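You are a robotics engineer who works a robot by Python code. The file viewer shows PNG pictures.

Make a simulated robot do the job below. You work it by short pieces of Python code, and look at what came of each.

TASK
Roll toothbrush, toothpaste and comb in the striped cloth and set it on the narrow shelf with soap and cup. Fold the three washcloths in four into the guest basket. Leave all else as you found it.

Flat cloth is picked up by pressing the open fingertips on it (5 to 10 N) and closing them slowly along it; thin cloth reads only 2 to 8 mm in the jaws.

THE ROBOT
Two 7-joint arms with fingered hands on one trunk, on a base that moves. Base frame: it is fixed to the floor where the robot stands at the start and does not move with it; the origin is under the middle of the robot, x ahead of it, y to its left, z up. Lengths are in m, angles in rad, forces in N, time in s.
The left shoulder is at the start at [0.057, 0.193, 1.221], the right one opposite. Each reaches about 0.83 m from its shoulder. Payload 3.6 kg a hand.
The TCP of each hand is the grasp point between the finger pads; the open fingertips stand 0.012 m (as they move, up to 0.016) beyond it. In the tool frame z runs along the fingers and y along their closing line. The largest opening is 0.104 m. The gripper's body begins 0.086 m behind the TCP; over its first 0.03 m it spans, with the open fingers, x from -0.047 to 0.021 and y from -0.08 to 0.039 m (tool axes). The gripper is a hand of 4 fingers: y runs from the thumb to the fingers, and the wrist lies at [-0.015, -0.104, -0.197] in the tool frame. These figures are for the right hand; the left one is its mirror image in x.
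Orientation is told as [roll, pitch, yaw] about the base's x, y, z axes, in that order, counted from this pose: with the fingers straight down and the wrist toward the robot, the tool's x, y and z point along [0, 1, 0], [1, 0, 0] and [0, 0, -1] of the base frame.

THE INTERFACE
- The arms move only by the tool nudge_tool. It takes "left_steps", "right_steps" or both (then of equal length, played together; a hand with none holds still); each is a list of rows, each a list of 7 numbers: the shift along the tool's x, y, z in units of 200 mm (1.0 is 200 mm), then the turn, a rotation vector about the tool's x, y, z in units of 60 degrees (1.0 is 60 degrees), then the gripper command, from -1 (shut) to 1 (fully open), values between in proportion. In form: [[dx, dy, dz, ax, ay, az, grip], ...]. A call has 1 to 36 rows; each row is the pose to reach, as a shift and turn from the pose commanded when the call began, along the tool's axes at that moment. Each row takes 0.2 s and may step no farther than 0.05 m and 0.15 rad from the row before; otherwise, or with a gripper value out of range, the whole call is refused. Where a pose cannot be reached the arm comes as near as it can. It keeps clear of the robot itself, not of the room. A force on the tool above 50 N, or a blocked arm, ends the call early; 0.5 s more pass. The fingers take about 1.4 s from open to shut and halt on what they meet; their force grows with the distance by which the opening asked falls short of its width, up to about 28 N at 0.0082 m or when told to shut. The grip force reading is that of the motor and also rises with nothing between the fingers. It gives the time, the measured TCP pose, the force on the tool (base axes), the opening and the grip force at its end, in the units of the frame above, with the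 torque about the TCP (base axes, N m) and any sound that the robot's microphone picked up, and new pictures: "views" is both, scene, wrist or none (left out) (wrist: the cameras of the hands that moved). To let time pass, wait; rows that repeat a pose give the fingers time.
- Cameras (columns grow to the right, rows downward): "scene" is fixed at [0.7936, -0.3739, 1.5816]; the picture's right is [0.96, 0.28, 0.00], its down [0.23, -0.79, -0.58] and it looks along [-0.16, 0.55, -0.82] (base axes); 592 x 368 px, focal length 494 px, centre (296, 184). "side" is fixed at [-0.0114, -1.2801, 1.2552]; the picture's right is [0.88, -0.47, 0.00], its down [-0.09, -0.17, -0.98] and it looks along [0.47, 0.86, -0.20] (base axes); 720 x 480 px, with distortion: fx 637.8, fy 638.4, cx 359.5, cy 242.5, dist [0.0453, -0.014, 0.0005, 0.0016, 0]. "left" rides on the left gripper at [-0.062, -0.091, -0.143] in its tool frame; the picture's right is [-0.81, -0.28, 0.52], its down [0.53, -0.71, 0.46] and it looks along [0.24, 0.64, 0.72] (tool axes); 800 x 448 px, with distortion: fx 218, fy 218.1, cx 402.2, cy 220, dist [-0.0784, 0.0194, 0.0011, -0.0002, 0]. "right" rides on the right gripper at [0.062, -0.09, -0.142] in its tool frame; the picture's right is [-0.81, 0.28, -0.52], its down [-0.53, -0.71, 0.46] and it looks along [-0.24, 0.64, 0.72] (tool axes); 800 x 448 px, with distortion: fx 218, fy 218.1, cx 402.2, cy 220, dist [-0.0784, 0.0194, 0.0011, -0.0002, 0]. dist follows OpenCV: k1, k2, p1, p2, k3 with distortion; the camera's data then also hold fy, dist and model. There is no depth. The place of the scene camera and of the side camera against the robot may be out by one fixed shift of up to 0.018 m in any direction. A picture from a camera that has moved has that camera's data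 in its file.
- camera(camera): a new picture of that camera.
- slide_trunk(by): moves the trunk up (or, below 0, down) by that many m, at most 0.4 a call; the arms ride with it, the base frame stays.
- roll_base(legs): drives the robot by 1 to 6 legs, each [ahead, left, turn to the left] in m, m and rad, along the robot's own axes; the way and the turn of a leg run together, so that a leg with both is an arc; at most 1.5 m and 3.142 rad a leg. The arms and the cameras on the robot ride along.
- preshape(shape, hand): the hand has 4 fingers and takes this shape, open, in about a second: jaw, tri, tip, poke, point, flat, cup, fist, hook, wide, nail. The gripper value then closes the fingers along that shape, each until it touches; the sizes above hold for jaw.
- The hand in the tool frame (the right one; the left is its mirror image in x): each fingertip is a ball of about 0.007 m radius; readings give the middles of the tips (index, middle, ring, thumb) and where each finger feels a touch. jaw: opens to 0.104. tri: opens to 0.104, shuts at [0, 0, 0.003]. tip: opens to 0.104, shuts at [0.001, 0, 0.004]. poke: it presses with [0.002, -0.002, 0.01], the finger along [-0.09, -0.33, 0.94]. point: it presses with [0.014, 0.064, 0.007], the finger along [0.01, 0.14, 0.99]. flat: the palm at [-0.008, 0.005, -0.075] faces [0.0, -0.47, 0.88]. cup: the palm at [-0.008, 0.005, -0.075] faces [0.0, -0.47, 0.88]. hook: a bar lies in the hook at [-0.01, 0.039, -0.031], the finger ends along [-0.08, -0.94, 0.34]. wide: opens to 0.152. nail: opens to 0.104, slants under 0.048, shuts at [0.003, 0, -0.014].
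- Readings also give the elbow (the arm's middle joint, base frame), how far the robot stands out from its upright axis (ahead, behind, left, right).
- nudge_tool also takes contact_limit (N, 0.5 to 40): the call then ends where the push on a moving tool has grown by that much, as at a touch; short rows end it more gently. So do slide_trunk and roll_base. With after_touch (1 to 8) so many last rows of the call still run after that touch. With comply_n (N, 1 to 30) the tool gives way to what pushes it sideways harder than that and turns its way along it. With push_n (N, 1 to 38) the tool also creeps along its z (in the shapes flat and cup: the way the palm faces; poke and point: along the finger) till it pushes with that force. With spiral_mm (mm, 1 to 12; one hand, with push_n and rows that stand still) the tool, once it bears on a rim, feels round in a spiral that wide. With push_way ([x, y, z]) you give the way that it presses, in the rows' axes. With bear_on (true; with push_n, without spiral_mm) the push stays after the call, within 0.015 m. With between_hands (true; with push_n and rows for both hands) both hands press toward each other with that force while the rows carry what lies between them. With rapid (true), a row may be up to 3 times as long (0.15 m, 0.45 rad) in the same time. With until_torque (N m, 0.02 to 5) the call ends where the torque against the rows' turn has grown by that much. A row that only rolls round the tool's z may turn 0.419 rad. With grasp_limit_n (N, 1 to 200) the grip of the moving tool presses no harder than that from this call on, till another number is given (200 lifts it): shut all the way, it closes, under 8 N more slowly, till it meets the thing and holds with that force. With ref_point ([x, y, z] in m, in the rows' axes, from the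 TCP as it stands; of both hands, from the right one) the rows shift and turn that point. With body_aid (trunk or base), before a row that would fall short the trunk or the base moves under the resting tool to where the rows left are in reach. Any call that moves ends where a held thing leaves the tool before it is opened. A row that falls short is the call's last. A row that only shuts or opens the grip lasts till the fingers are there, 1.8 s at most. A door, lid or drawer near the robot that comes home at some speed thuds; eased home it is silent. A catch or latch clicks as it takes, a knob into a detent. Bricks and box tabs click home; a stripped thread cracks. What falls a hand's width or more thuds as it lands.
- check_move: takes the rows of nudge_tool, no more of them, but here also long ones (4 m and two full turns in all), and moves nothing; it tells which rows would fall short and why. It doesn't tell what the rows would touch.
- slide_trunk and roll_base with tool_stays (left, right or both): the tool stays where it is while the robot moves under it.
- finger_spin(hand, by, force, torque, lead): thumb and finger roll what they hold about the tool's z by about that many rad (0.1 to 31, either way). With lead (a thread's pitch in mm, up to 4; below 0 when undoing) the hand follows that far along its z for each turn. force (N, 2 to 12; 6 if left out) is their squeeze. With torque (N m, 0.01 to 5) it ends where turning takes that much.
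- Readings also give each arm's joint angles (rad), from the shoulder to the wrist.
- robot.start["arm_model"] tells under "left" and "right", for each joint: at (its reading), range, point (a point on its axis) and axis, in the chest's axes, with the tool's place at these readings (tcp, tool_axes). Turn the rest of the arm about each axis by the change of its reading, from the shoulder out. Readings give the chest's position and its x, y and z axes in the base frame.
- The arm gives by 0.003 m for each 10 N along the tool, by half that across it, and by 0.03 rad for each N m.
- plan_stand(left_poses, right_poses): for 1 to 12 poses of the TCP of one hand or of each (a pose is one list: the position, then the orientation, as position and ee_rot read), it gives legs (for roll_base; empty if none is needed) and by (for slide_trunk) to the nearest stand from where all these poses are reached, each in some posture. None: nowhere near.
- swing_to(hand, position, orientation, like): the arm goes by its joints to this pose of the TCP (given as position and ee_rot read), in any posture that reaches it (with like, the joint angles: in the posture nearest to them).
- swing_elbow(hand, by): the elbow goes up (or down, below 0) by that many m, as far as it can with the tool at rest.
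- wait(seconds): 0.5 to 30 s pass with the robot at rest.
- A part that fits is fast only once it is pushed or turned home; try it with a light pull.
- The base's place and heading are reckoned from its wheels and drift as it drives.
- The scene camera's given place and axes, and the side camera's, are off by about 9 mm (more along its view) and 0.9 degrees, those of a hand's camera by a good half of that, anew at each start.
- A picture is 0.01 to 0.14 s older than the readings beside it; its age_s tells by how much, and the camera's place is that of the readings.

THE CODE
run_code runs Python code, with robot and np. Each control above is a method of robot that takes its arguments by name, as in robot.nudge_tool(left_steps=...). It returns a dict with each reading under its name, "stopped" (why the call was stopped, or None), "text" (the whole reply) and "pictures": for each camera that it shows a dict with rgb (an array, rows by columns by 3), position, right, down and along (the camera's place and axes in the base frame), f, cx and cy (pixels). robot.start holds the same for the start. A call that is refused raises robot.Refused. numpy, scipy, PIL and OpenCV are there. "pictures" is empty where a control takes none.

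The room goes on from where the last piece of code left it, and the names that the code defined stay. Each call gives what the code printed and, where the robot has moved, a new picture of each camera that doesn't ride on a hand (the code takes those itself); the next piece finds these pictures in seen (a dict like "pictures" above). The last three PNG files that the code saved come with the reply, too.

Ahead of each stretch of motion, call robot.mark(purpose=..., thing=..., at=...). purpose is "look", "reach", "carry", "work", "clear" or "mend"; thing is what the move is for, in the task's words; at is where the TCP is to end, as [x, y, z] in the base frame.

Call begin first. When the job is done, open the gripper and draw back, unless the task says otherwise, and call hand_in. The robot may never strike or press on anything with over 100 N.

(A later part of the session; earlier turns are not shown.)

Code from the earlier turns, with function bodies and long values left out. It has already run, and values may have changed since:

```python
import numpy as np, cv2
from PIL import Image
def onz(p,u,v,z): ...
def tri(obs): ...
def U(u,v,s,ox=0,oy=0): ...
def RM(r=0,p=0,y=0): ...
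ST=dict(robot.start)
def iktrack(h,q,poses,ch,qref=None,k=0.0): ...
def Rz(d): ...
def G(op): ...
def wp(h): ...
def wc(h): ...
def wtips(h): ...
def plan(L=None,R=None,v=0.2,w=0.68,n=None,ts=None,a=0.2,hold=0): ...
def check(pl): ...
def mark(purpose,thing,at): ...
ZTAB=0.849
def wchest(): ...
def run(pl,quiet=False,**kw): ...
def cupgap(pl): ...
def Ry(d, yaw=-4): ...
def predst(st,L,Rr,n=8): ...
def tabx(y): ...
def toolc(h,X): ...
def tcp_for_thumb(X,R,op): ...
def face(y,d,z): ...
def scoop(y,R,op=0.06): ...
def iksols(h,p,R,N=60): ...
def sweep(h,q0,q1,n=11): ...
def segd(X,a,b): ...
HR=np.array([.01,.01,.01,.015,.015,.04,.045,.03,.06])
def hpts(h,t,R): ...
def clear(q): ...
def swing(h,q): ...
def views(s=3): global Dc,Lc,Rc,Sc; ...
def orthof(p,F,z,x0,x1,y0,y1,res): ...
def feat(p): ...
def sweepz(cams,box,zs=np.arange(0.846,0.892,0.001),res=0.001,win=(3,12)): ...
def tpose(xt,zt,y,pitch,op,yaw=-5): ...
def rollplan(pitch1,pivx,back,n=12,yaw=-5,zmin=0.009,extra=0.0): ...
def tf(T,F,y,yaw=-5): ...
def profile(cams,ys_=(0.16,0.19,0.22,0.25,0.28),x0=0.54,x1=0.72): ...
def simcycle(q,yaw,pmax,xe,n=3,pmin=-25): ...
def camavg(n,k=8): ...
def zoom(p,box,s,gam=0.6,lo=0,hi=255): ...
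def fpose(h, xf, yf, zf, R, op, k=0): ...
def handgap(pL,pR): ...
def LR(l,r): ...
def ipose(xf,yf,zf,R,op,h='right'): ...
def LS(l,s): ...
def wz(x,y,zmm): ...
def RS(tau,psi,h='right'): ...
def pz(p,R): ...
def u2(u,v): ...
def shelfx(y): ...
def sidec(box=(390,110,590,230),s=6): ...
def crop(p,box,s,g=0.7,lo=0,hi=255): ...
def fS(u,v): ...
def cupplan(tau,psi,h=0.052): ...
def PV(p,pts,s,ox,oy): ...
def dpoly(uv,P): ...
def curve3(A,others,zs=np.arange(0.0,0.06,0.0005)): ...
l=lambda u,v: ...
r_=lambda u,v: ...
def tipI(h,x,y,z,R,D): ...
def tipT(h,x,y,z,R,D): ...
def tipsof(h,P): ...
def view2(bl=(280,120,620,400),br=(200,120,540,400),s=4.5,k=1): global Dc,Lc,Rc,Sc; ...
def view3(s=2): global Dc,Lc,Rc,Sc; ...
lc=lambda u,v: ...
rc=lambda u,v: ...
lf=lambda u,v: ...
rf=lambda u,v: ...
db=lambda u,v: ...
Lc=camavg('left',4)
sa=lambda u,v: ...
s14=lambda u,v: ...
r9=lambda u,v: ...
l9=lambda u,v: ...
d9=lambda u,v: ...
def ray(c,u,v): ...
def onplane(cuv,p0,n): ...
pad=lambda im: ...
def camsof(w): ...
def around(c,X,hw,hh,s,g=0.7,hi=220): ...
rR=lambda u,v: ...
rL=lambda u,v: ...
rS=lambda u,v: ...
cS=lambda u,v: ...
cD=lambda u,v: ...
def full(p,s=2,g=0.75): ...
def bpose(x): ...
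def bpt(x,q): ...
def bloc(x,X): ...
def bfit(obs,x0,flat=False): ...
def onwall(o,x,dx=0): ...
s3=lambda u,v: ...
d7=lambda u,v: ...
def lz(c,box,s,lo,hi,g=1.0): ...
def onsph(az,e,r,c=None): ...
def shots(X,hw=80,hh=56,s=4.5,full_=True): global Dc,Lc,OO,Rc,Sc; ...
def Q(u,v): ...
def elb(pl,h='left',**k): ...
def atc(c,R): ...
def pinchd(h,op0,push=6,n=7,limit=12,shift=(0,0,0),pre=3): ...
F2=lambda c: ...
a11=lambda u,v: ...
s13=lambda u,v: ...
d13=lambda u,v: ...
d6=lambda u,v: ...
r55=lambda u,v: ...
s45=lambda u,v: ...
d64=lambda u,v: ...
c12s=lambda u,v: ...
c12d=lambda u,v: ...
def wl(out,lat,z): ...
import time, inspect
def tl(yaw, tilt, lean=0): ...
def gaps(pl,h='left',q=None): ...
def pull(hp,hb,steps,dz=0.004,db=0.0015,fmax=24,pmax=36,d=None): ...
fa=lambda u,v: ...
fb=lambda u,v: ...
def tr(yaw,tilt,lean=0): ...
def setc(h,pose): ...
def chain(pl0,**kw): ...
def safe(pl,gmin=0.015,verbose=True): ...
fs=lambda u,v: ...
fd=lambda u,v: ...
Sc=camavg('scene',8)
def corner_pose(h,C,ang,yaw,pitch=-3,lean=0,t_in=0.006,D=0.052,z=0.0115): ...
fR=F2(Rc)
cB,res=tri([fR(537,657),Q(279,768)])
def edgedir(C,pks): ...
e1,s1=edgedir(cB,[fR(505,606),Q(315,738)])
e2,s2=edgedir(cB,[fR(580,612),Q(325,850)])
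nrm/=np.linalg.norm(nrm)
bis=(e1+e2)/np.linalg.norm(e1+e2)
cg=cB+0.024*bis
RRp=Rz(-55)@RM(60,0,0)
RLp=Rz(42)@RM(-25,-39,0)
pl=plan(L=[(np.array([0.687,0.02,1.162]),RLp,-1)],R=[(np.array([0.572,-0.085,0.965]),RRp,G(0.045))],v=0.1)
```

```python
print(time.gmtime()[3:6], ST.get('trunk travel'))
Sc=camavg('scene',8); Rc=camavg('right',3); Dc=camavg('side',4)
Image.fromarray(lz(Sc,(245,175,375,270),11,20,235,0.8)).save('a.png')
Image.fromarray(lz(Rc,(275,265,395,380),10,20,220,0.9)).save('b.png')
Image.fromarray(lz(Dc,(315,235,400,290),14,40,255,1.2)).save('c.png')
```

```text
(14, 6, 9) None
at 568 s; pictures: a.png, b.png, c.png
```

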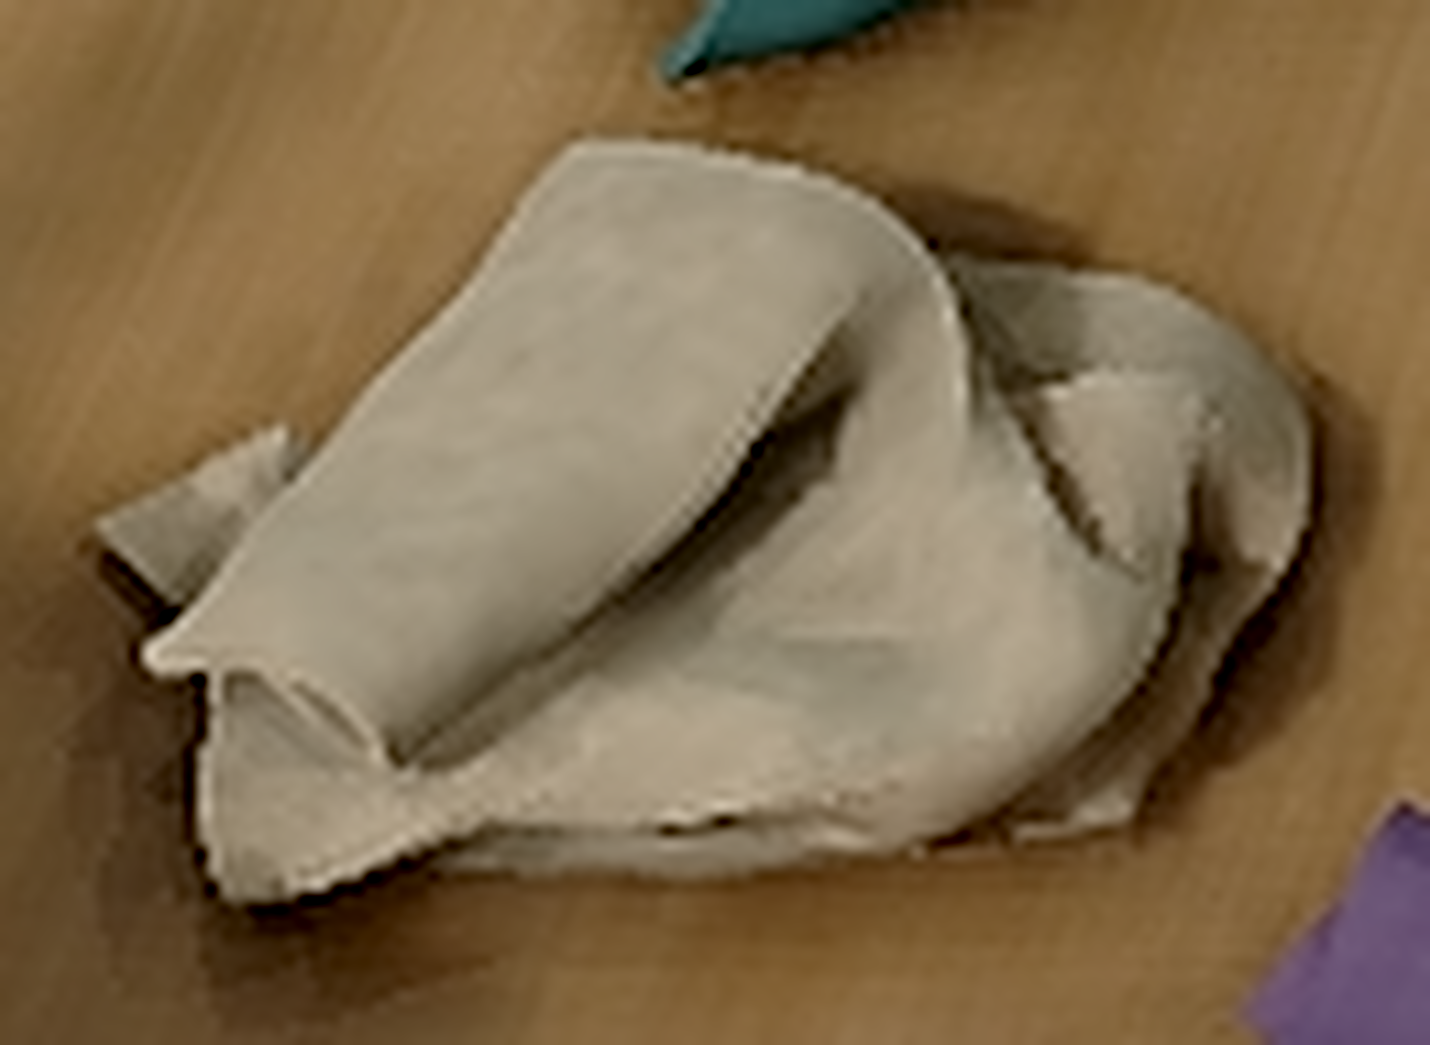

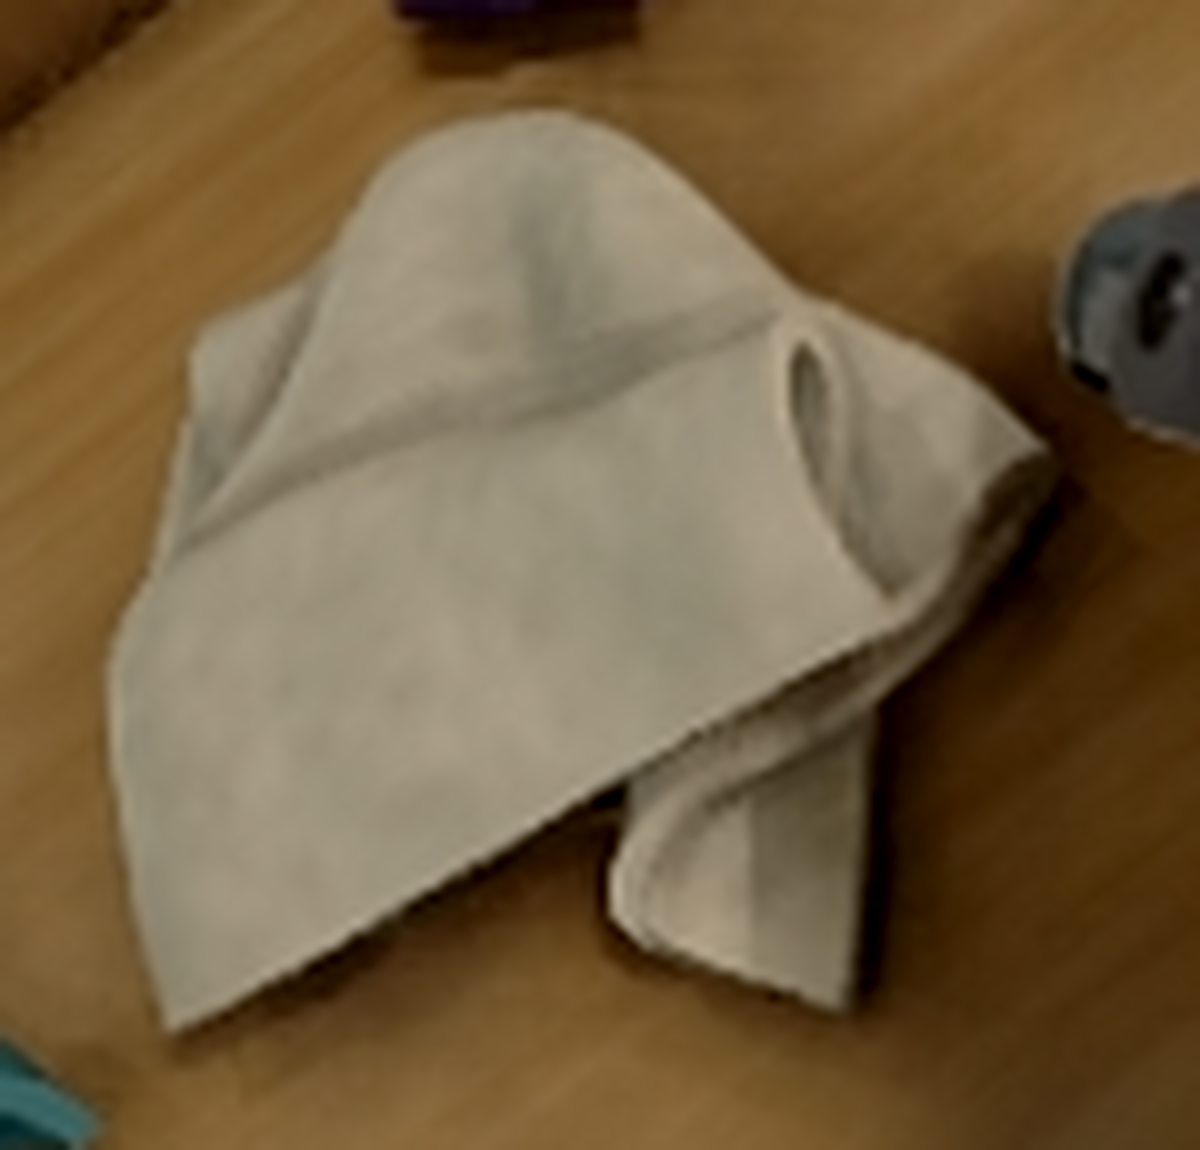

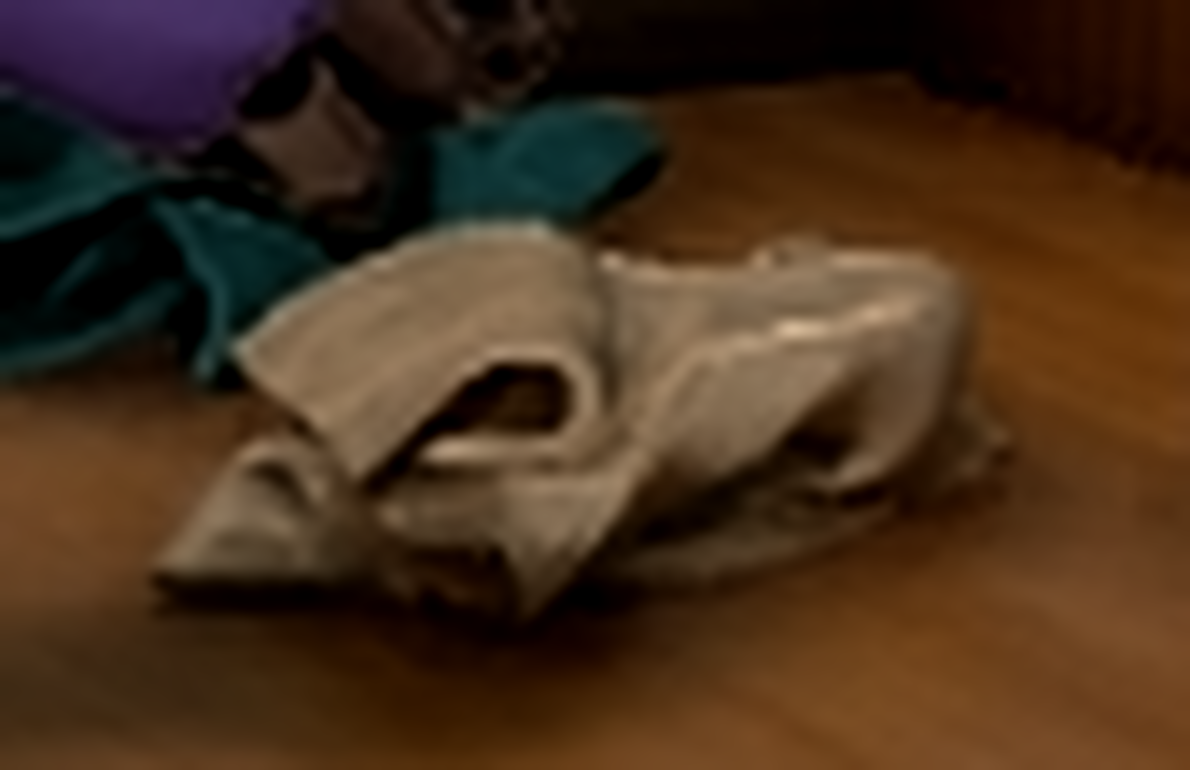

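```python
pS=lambda u,v:(Sc,)+U(u,v,11,245,175); pR_=lambda u,v:(Rc,)+U(u,v,10,275,265); pD=lambda u,v:(Dc,)+U(u,v,14,315,235)
for nm,pk in[('a',[pS(143,660),pR_(897,612),pD(360,482)]),('kink',[pS(575,145),pR_(170,1035),pD(236,350)]),('b',[pS(98,528),pR_(848,1015),pD(155,578)]),('b fold',[pS(283,425),pR_(625,915),pD(262,445)]),('loop',[pS(385,745),pR_(800,320),pD(590,385)]),('right tip',[pS(225,895),pR_(1055,465),pD(530,612)])]:
    print(nm,tri(pk))
```

```text
a (array([0.62613267, 0.00112875, 0.87745959]), [2.5, 2.6, 2.7])
kink (array([0.65811761, 0.11465092, 0.8708413 ]), [1.4, 2.1, 1.6])
b (array([0.60484924, 0.03444248, 0.85435549]), [1.0, 1.2, 1.0])
b fold (array([0.62998894, 0.05111929, 0.86913515]), [1.3, 1.9, 2.9])
loop (array([ 0.66532955, -0.00721062,  0.88999965]), [0.7, 2.0, 1.8])
right tip (array([ 0.64539396, -0.02118032,  0.85741152]), [1.8, 2.0, 1.9])
at 568 s; pictures: none, as the robot has not moved
```

```python
Ra_=Rz(72)@RM(-8,-40,0)
def thumb_at(h,X,R,D): return tipT(h,X[0],X[1],X[2]-ZTAB,R,D)
def index_at(h,X,R,D): return tipI(h,X[0],X[1],X[2]-ZTAB,R,D)
pre=thumb_at('right',(0.638,-0.030,0.884),Ra_,0.046); hov=(pre[0]+[-0.005,-0.02,0.04],Ra_,pre[2])
pl=plan(R=[(np.array([0.60,-0.075,0.96]),Rz(10)@RM(25,-25,0),G(0.04)),hov,pre],L=[(np.array([0.67,0.12,1.08]),Rz(10)@RM(-10,-25,0),G(0.04)),(np.array([0.63,0.16,0.98]),RM(0,-15,-30),G(0.05)),(np.array([0.63,0.16,0.975]),RM(0,-15,-32),G(0.05))],v=0.2,w=0.72,ts=[0.45,0.85,1])
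safe(pl); check(pl)
print([np.round(hpts('right',p,R)[:,2].min(),3) for p,R,g in pl['right']][::3]); print((hpts('right',pre[0],pre[1])[:,2]-HR).round(3))
```

```text
rows 27 handgap mm [ 67  69  73  79  88 100 113 124 129 135 143 151 162 176 175 174 162 150
 141 133 126 121 117 116 115 115 115]
  left err 0.0001 q4 2.00..2.19 q6 -1.78..-1.18 elbow end [0.27  0.354 1.012] zmin 0.993 wall gap elbow -0.021 wrist 0.069
  right err 0.0002 q4 1.56..2.34 q6 -1.53..0.22 elbow end [ 0.382 -0.41   1.08 ] zmin 0.994 
  safe: False
check 27 rows: every row is in reach
[np.float64(0.945), np.float64(0.949), np.float64(0.953), np.float64(0.944), np.float64(0.938), np.float64(0.928), np.float64(0.919), np.float64(0.905), np.float64(0.877)]
[0.913 0.92  0.862 0.945 0.889 0.927 0.917 0.914 0.925]
at 568 s; pictures: scene, side
```

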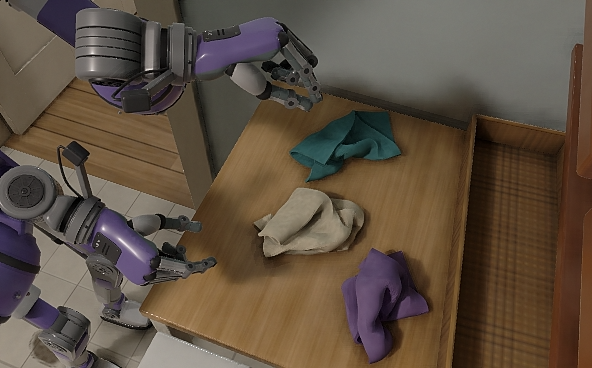

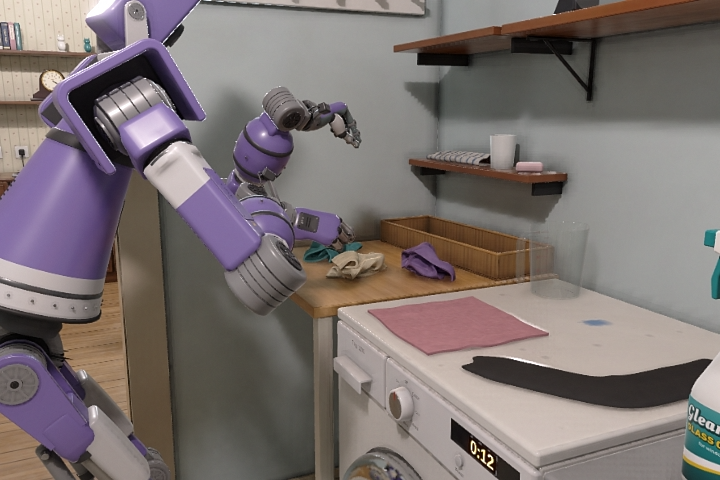

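```python
for uv in[(152,50),(188,50),(195,205),(213,178)]:
    o,d=ray(Sc,*uv); t=(0.40-o[1])/d[1]; print((o+t*d).round(3))
pl=plan(R=[(np.array([0.60,-0.075,0.96]),Rz(10)@RM(25,-25,0),G(0.04)),hov,pre],L=[(np.array([0.68,0.10,1.08]),Rz(18)@RM(-10,-25,0),G(0.04)),(np.array([0.65,0.15,0.99]),RM(8,-8,-6),G(0.05)),(np.array([0.65,0.15,0.985]),RM(8,-8,-8),G(0.05))],v=0.2,w=0.72,ts=[0.45,0.85,1])
safe(pl)
```

```text
[0.231 0.4   0.843]
[0.324 0.4   0.865]
[0.222 0.4   0.194]
[0.313 0.4   0.384]
rows 27 handgap mm [ 67  68  70  73  79  87  96 106 117 124 128 134 141 145 145 145 146 141
 138 136 131 128 127 128 127 127 127]
  left err 0.0002 q4 2.03..2.13 q6 -1.78..-1.59 elbow end [0.327 0.298 1.002] zmin 0.996 wall gap elbow 0.032 wrist 0.166
  right err 0.0002 q4 1.56..2.34 q6 -1.53..0.22 elbow end [ 0.382 -0.41   1.08 ] zmin 0.994 
  safe: True
at 568 s; pictures: none, as the robot has not moved
```

```python
mark('mend','cream washcloth',list(pre[0]))
r=run(pl); print(np.round(wtips('right'),4))
shots(np.array([0.645,0.0,0.885]),hw=56,hh=42,s=6)
```

```text
t 573.7 stopped: None
  l [0.6503 0.1495 0.9843] rpy [ 8.3 -7.7 -8. ] F [-0.6, -0.1, 0.0] op 0.0491 gf 0.0 elb [0.328 0.3   1.007] q [ 0.97  0.54 -0.42  2.04  0.37 -1.59  0.39]
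  r [ 0.6444 -0.0162  0.903 ] rpy [ -8.4 -40.   72. ] F [0.5, -0.1, 0.4] op 0.0322 gf 0.0 elb [ 0.385 -0.412  1.081] q [ 1.39  0.69 -1.49  1.56 -0.15  0.22  1.09]
  | left joints allow a turn about the tool's z of: [3.665, -1.92]
  | right joints allow a turn about the tool's z of: [3.142, -4.538]
[[ 0.6509  0.0029  0.9152]
 [ 0.6352 -0.0484  0.9374]
 [ 0.6468 -0.0612  0.9434]
 [ 0.6403 -0.0322  0.8849]]
at 574 s; pictures: scene, side, c.png, a.png, b.png
```

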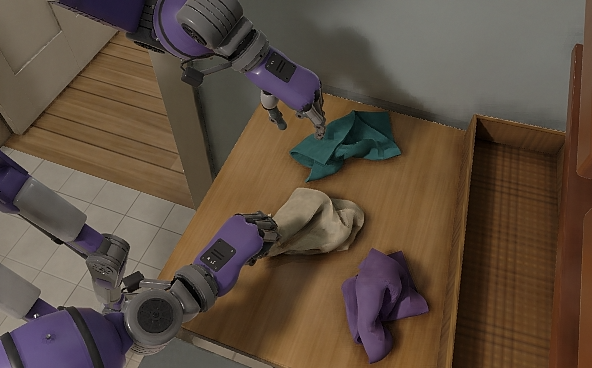

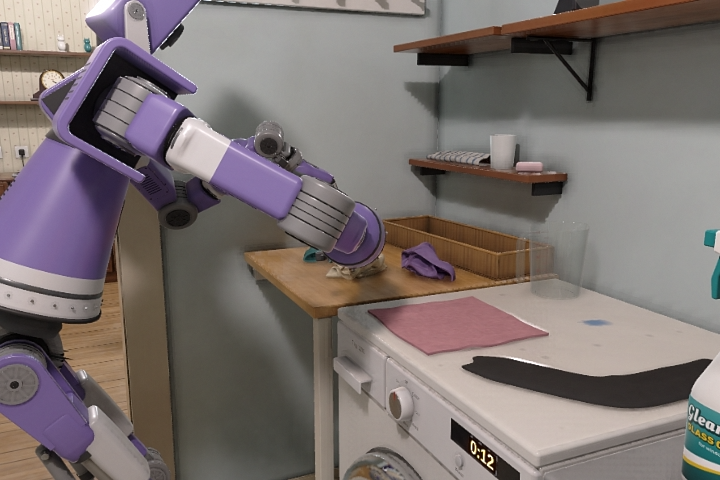

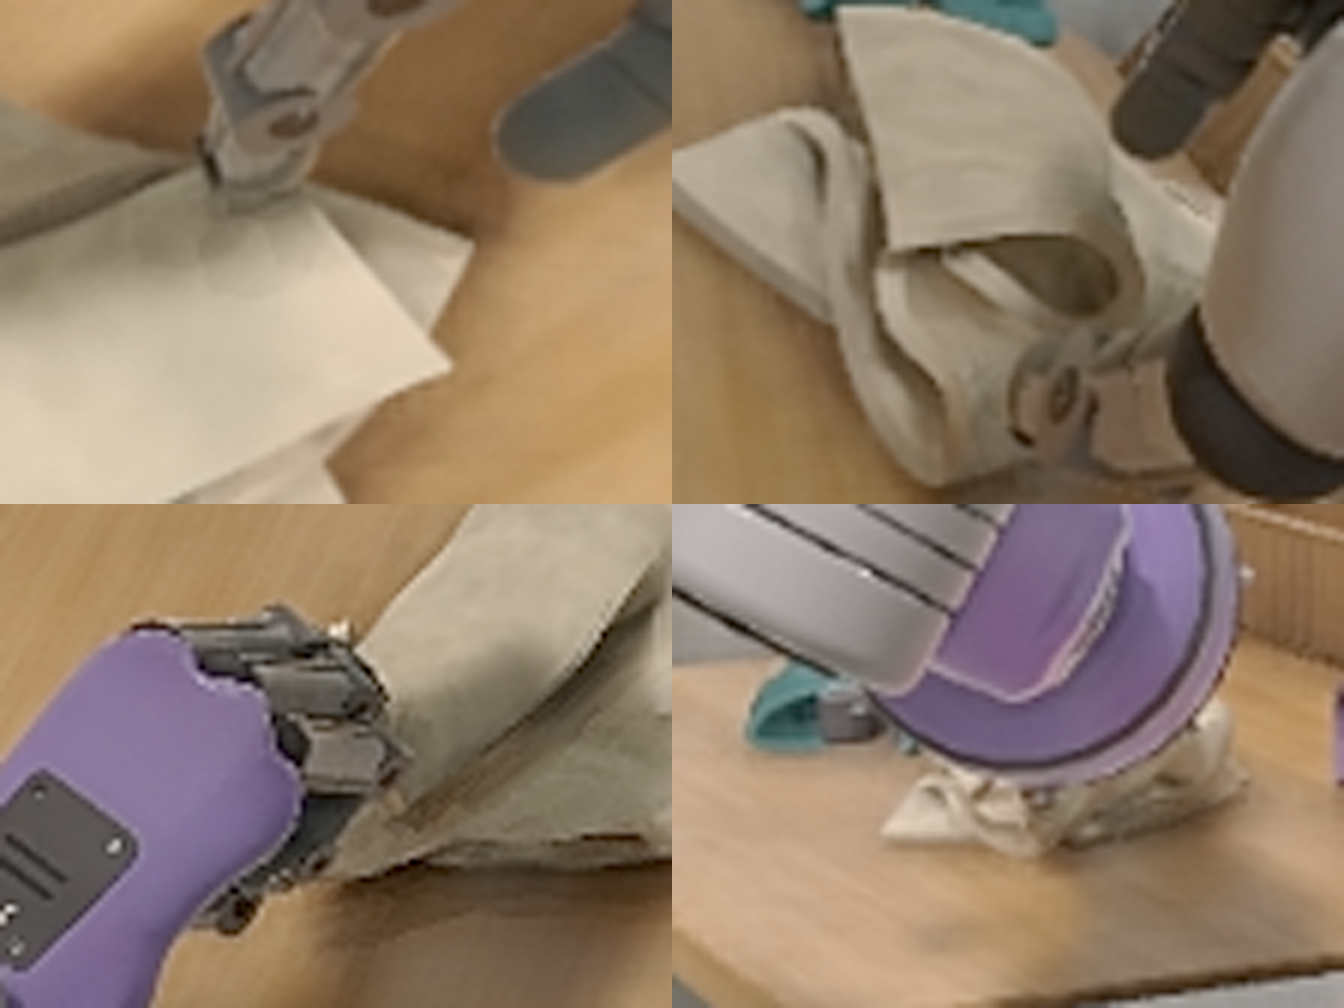

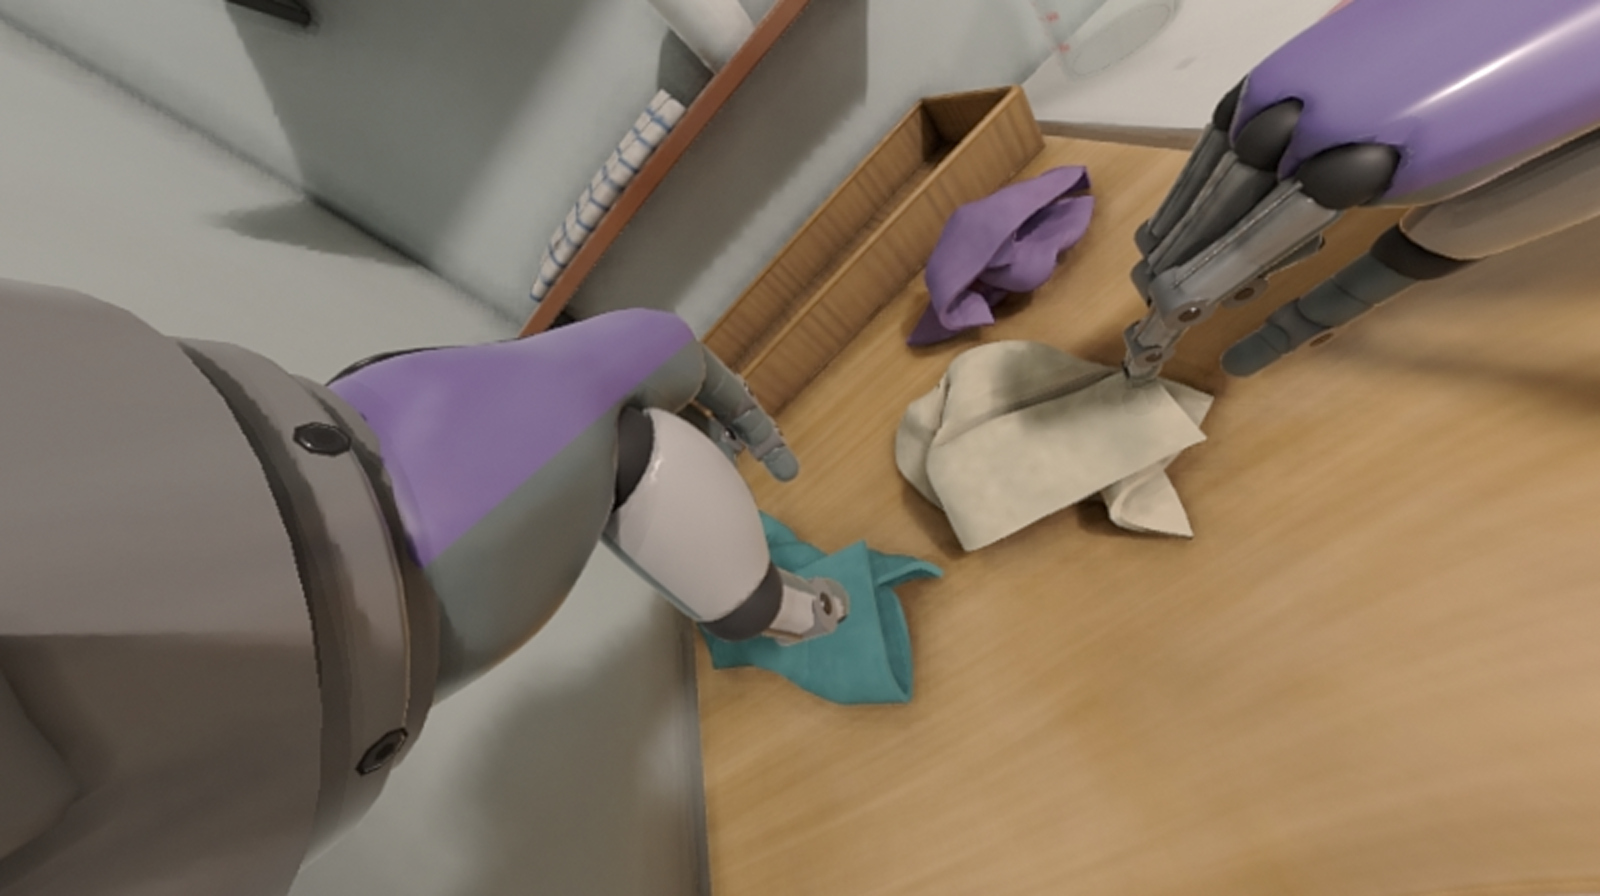

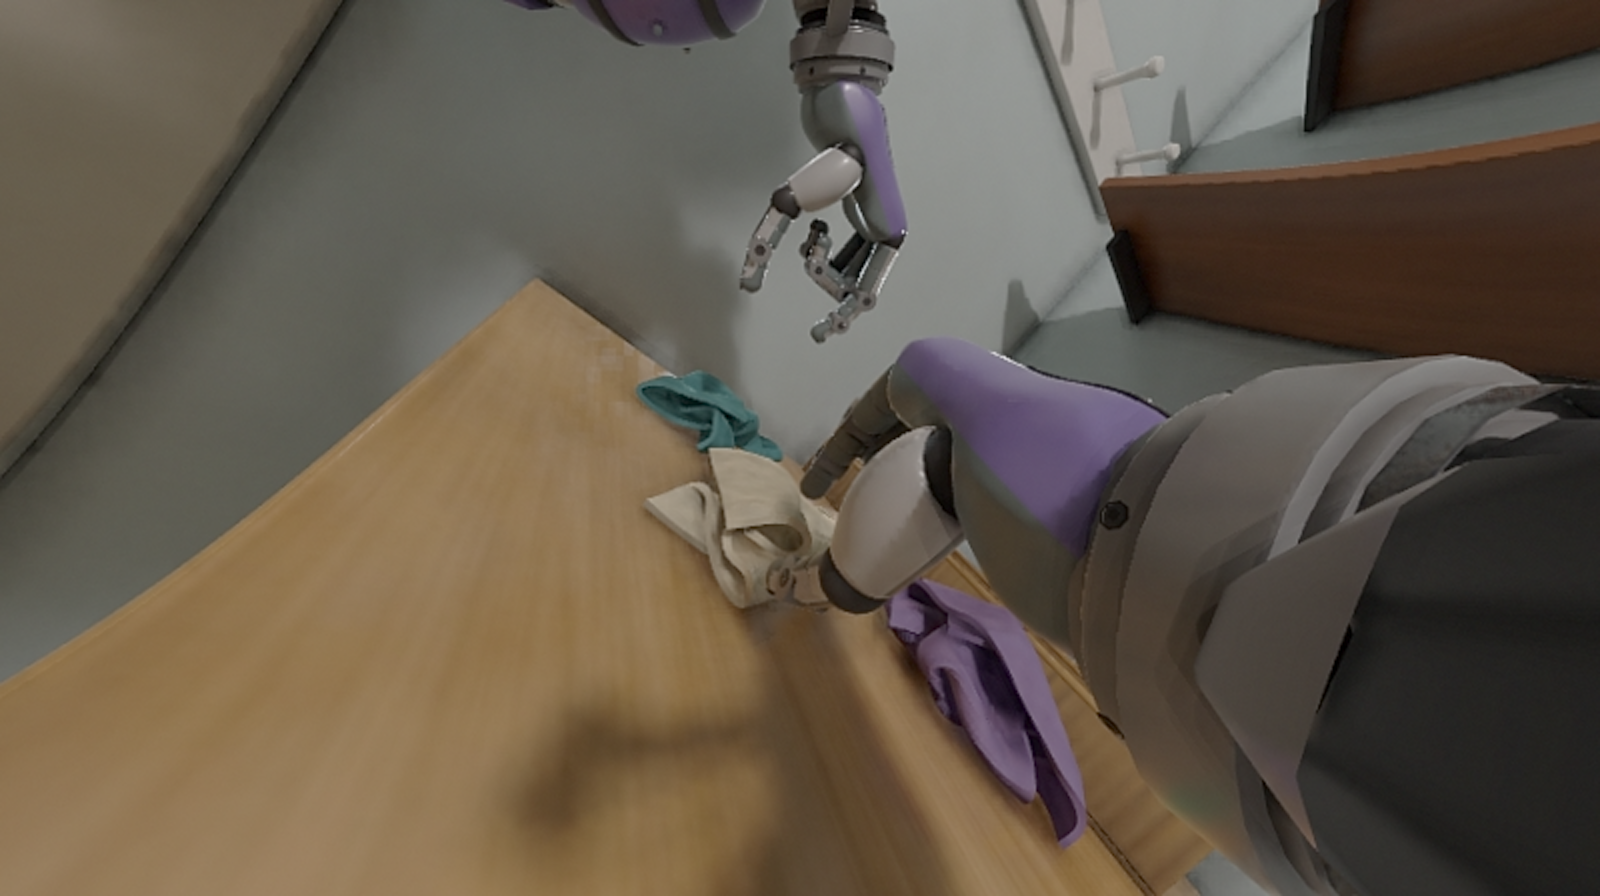

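```python
print('a',tri([Q(452,368),Q(890,250)]), tri([Q(452,368),Q(890,250),pS(143,660),pD(360,482)]))
for nm,uv in[('edge mid',(975,243)),('edge top',(1060,230)),('loop right inner',(1112,280)),('loop bottom',(1070,312)),('lower edge',(1000,280)),('lower tip',(950,262)),('centre',(1045,272))]:
    o,d=ray(*Q(*uv)); print(nm,[(o+(y-o[1])/d[1]*d).round(3) for y in(-0.007,0.0)])
print('b',tri([F2(Lc)(1192,537),F2(Rc)(645,503)]))
```

```text
a (array([0.62690759, 0.0020335 , 0.87623218]), [0.9, 0.9]) (array([0.62590517, 0.0018565 , 0.8761702 ]), [0.7, 1.7, 2.5, 1.8])
edge mid [array([ 0.632, -0.007,  0.887]), array([0.638, 0.   , 0.884])]
edge top [array([ 0.642, -0.007,  0.895]), array([0.649, 0.   , 0.893])]
loop right inner [array([ 0.658, -0.007,  0.892]), array([0.665, 0.   , 0.889])]
loop bottom [array([ 0.656, -0.007,  0.884]), array([0.663, 0.   , 0.881])]
lower edge [array([ 0.64 , -0.007,  0.884]), array([0.647, 0.   , 0.881])]
lower tip [array([ 0.63 , -0.007,  0.883]), array([0.636, 0.   , 0.88 ])]
centre [array([ 0.646, -0.007,  0.888]), array([0.653, 0.   , 0.885])]
b (array([0.60549086, 0.03526671, 0.8543334 ]), [0.6, 0.6])
at 574 s; pictures: none, as the robot has not moved
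```

```python
Rb_=Rz(74)@RM(-10,-30,0)
w1=thumb_at('right',(0.646,-0.014,0.8868),Rb_,0.046); w2=thumb_at('right',(0.649,0.0,0.8862),Rb_,0.040); w3=thumb_at('right',(0.6505,0.008,0.886),Rb_,0.026); w4=thumb_at('right',(0.651,0.011,0.886),Rb_,0.012)
pl=plan(R=[w1,w2,w3,w4],ts=[0.3,0.52,0.76,1],n=13,a=0.1,hold=2)
r=run(pl,grasp_limit_n=12); print(np.round(wtips('right'),4))
shots(np.array([0.645,0.01,0.885]),hw=56,hh=42,s=6,full_=False)
```

```text
t 577.4 stopped: None
  r [0.6499 0.0137 0.8887] rpy [-10.1 -30.1  73.9] F [0.3, 0.0, -0.3] op 0.0066 gf 11.9 elb [ 0.426 -0.376  1.125] q [ 1.64  0.56 -1.8   1.53 -0.14  0.07  1.23]
  | left_mean force: [0.14, 0.15, -0.23]
  | right_mean force: [-0.13, 0.32, -0.12]
  | right joints allow a turn about the tool's z of: [3.665, -4.712]
[[ 0.6505  0.0216  0.8894]
 [ 0.6386 -0.0167  0.9376]
 [ 0.6524 -0.0269  0.9468]
 [ 0.6468  0.0065  0.8819]]
at 577 s; pictures: scene, side, c.png
```

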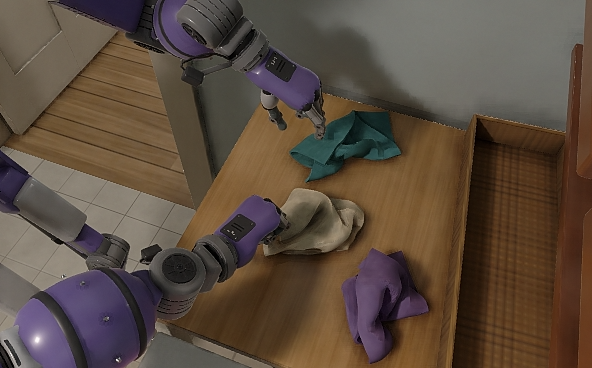

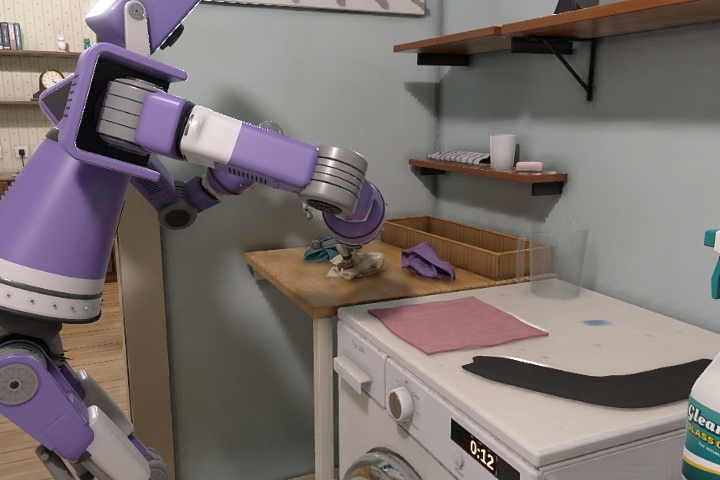

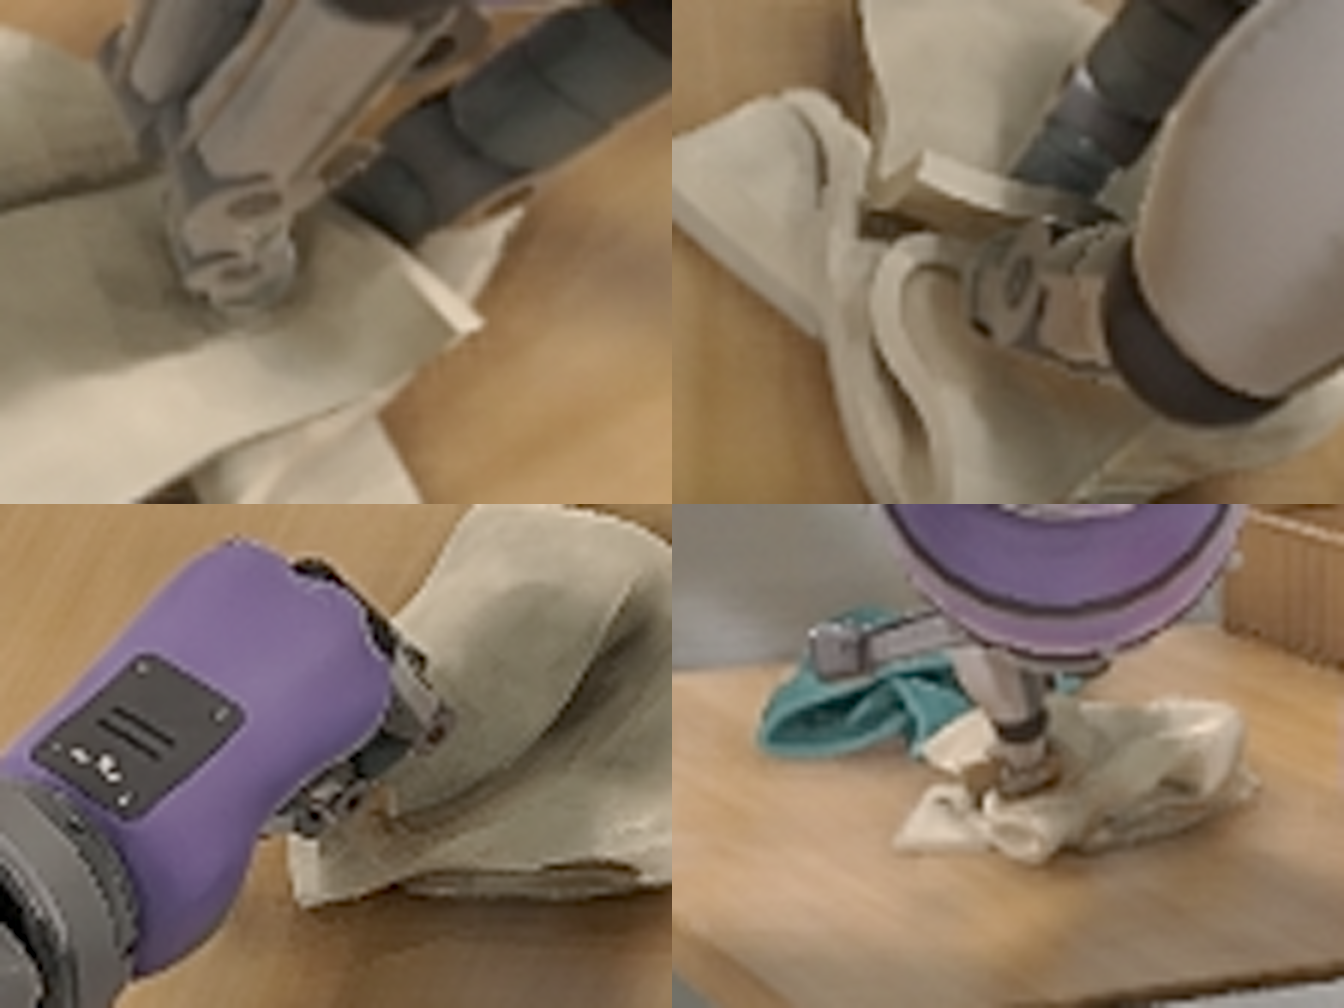

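```python
mark('work','cream washcloth',[0.665,-0.075,1.0])
p,R=wc('right')
pl=plan(R=[(p+[0.003,-0.012,0.04],Rz(68)@RM(-5,-28,0),-1),(np.array([0.67,-0.075,1.0]),Rz(45)@RM(0,-25,0),-1)],v=0.1)
if safe(pl):
    r=run(pl,grasp_limit_n=12)
    shots(np.array([0.65,0.01,0.91]),hw=70,hh=60,s=4.6)
```

```text
rows 12 handgap mm [ 93  91  91  93  93  97 104 114 127 142 153 156]
  right err 0.0000 q4 1.54..1.88 q6 -0.27..0.07 elbow end [ 0.409 -0.427  1.262] zmin 1.131 
  safe: True
t 580.3 stopped: None
  r [ 0.6697 -0.0742  1.0009] rpy [ -0.1 -25.2  45. ] F [0.4, 0.2, 0.1] op 0.0036 gf 12.3 elb [ 0.411 -0.425  1.268] q [ 2.22  0.74 -2.18  1.89  0.18 -0.27  1.58]
  | right joints allow a turn about the tool's z of: [2.618, -5.585]
at 580 s; pictures: scene, side, c.png, a.png, b.png
```

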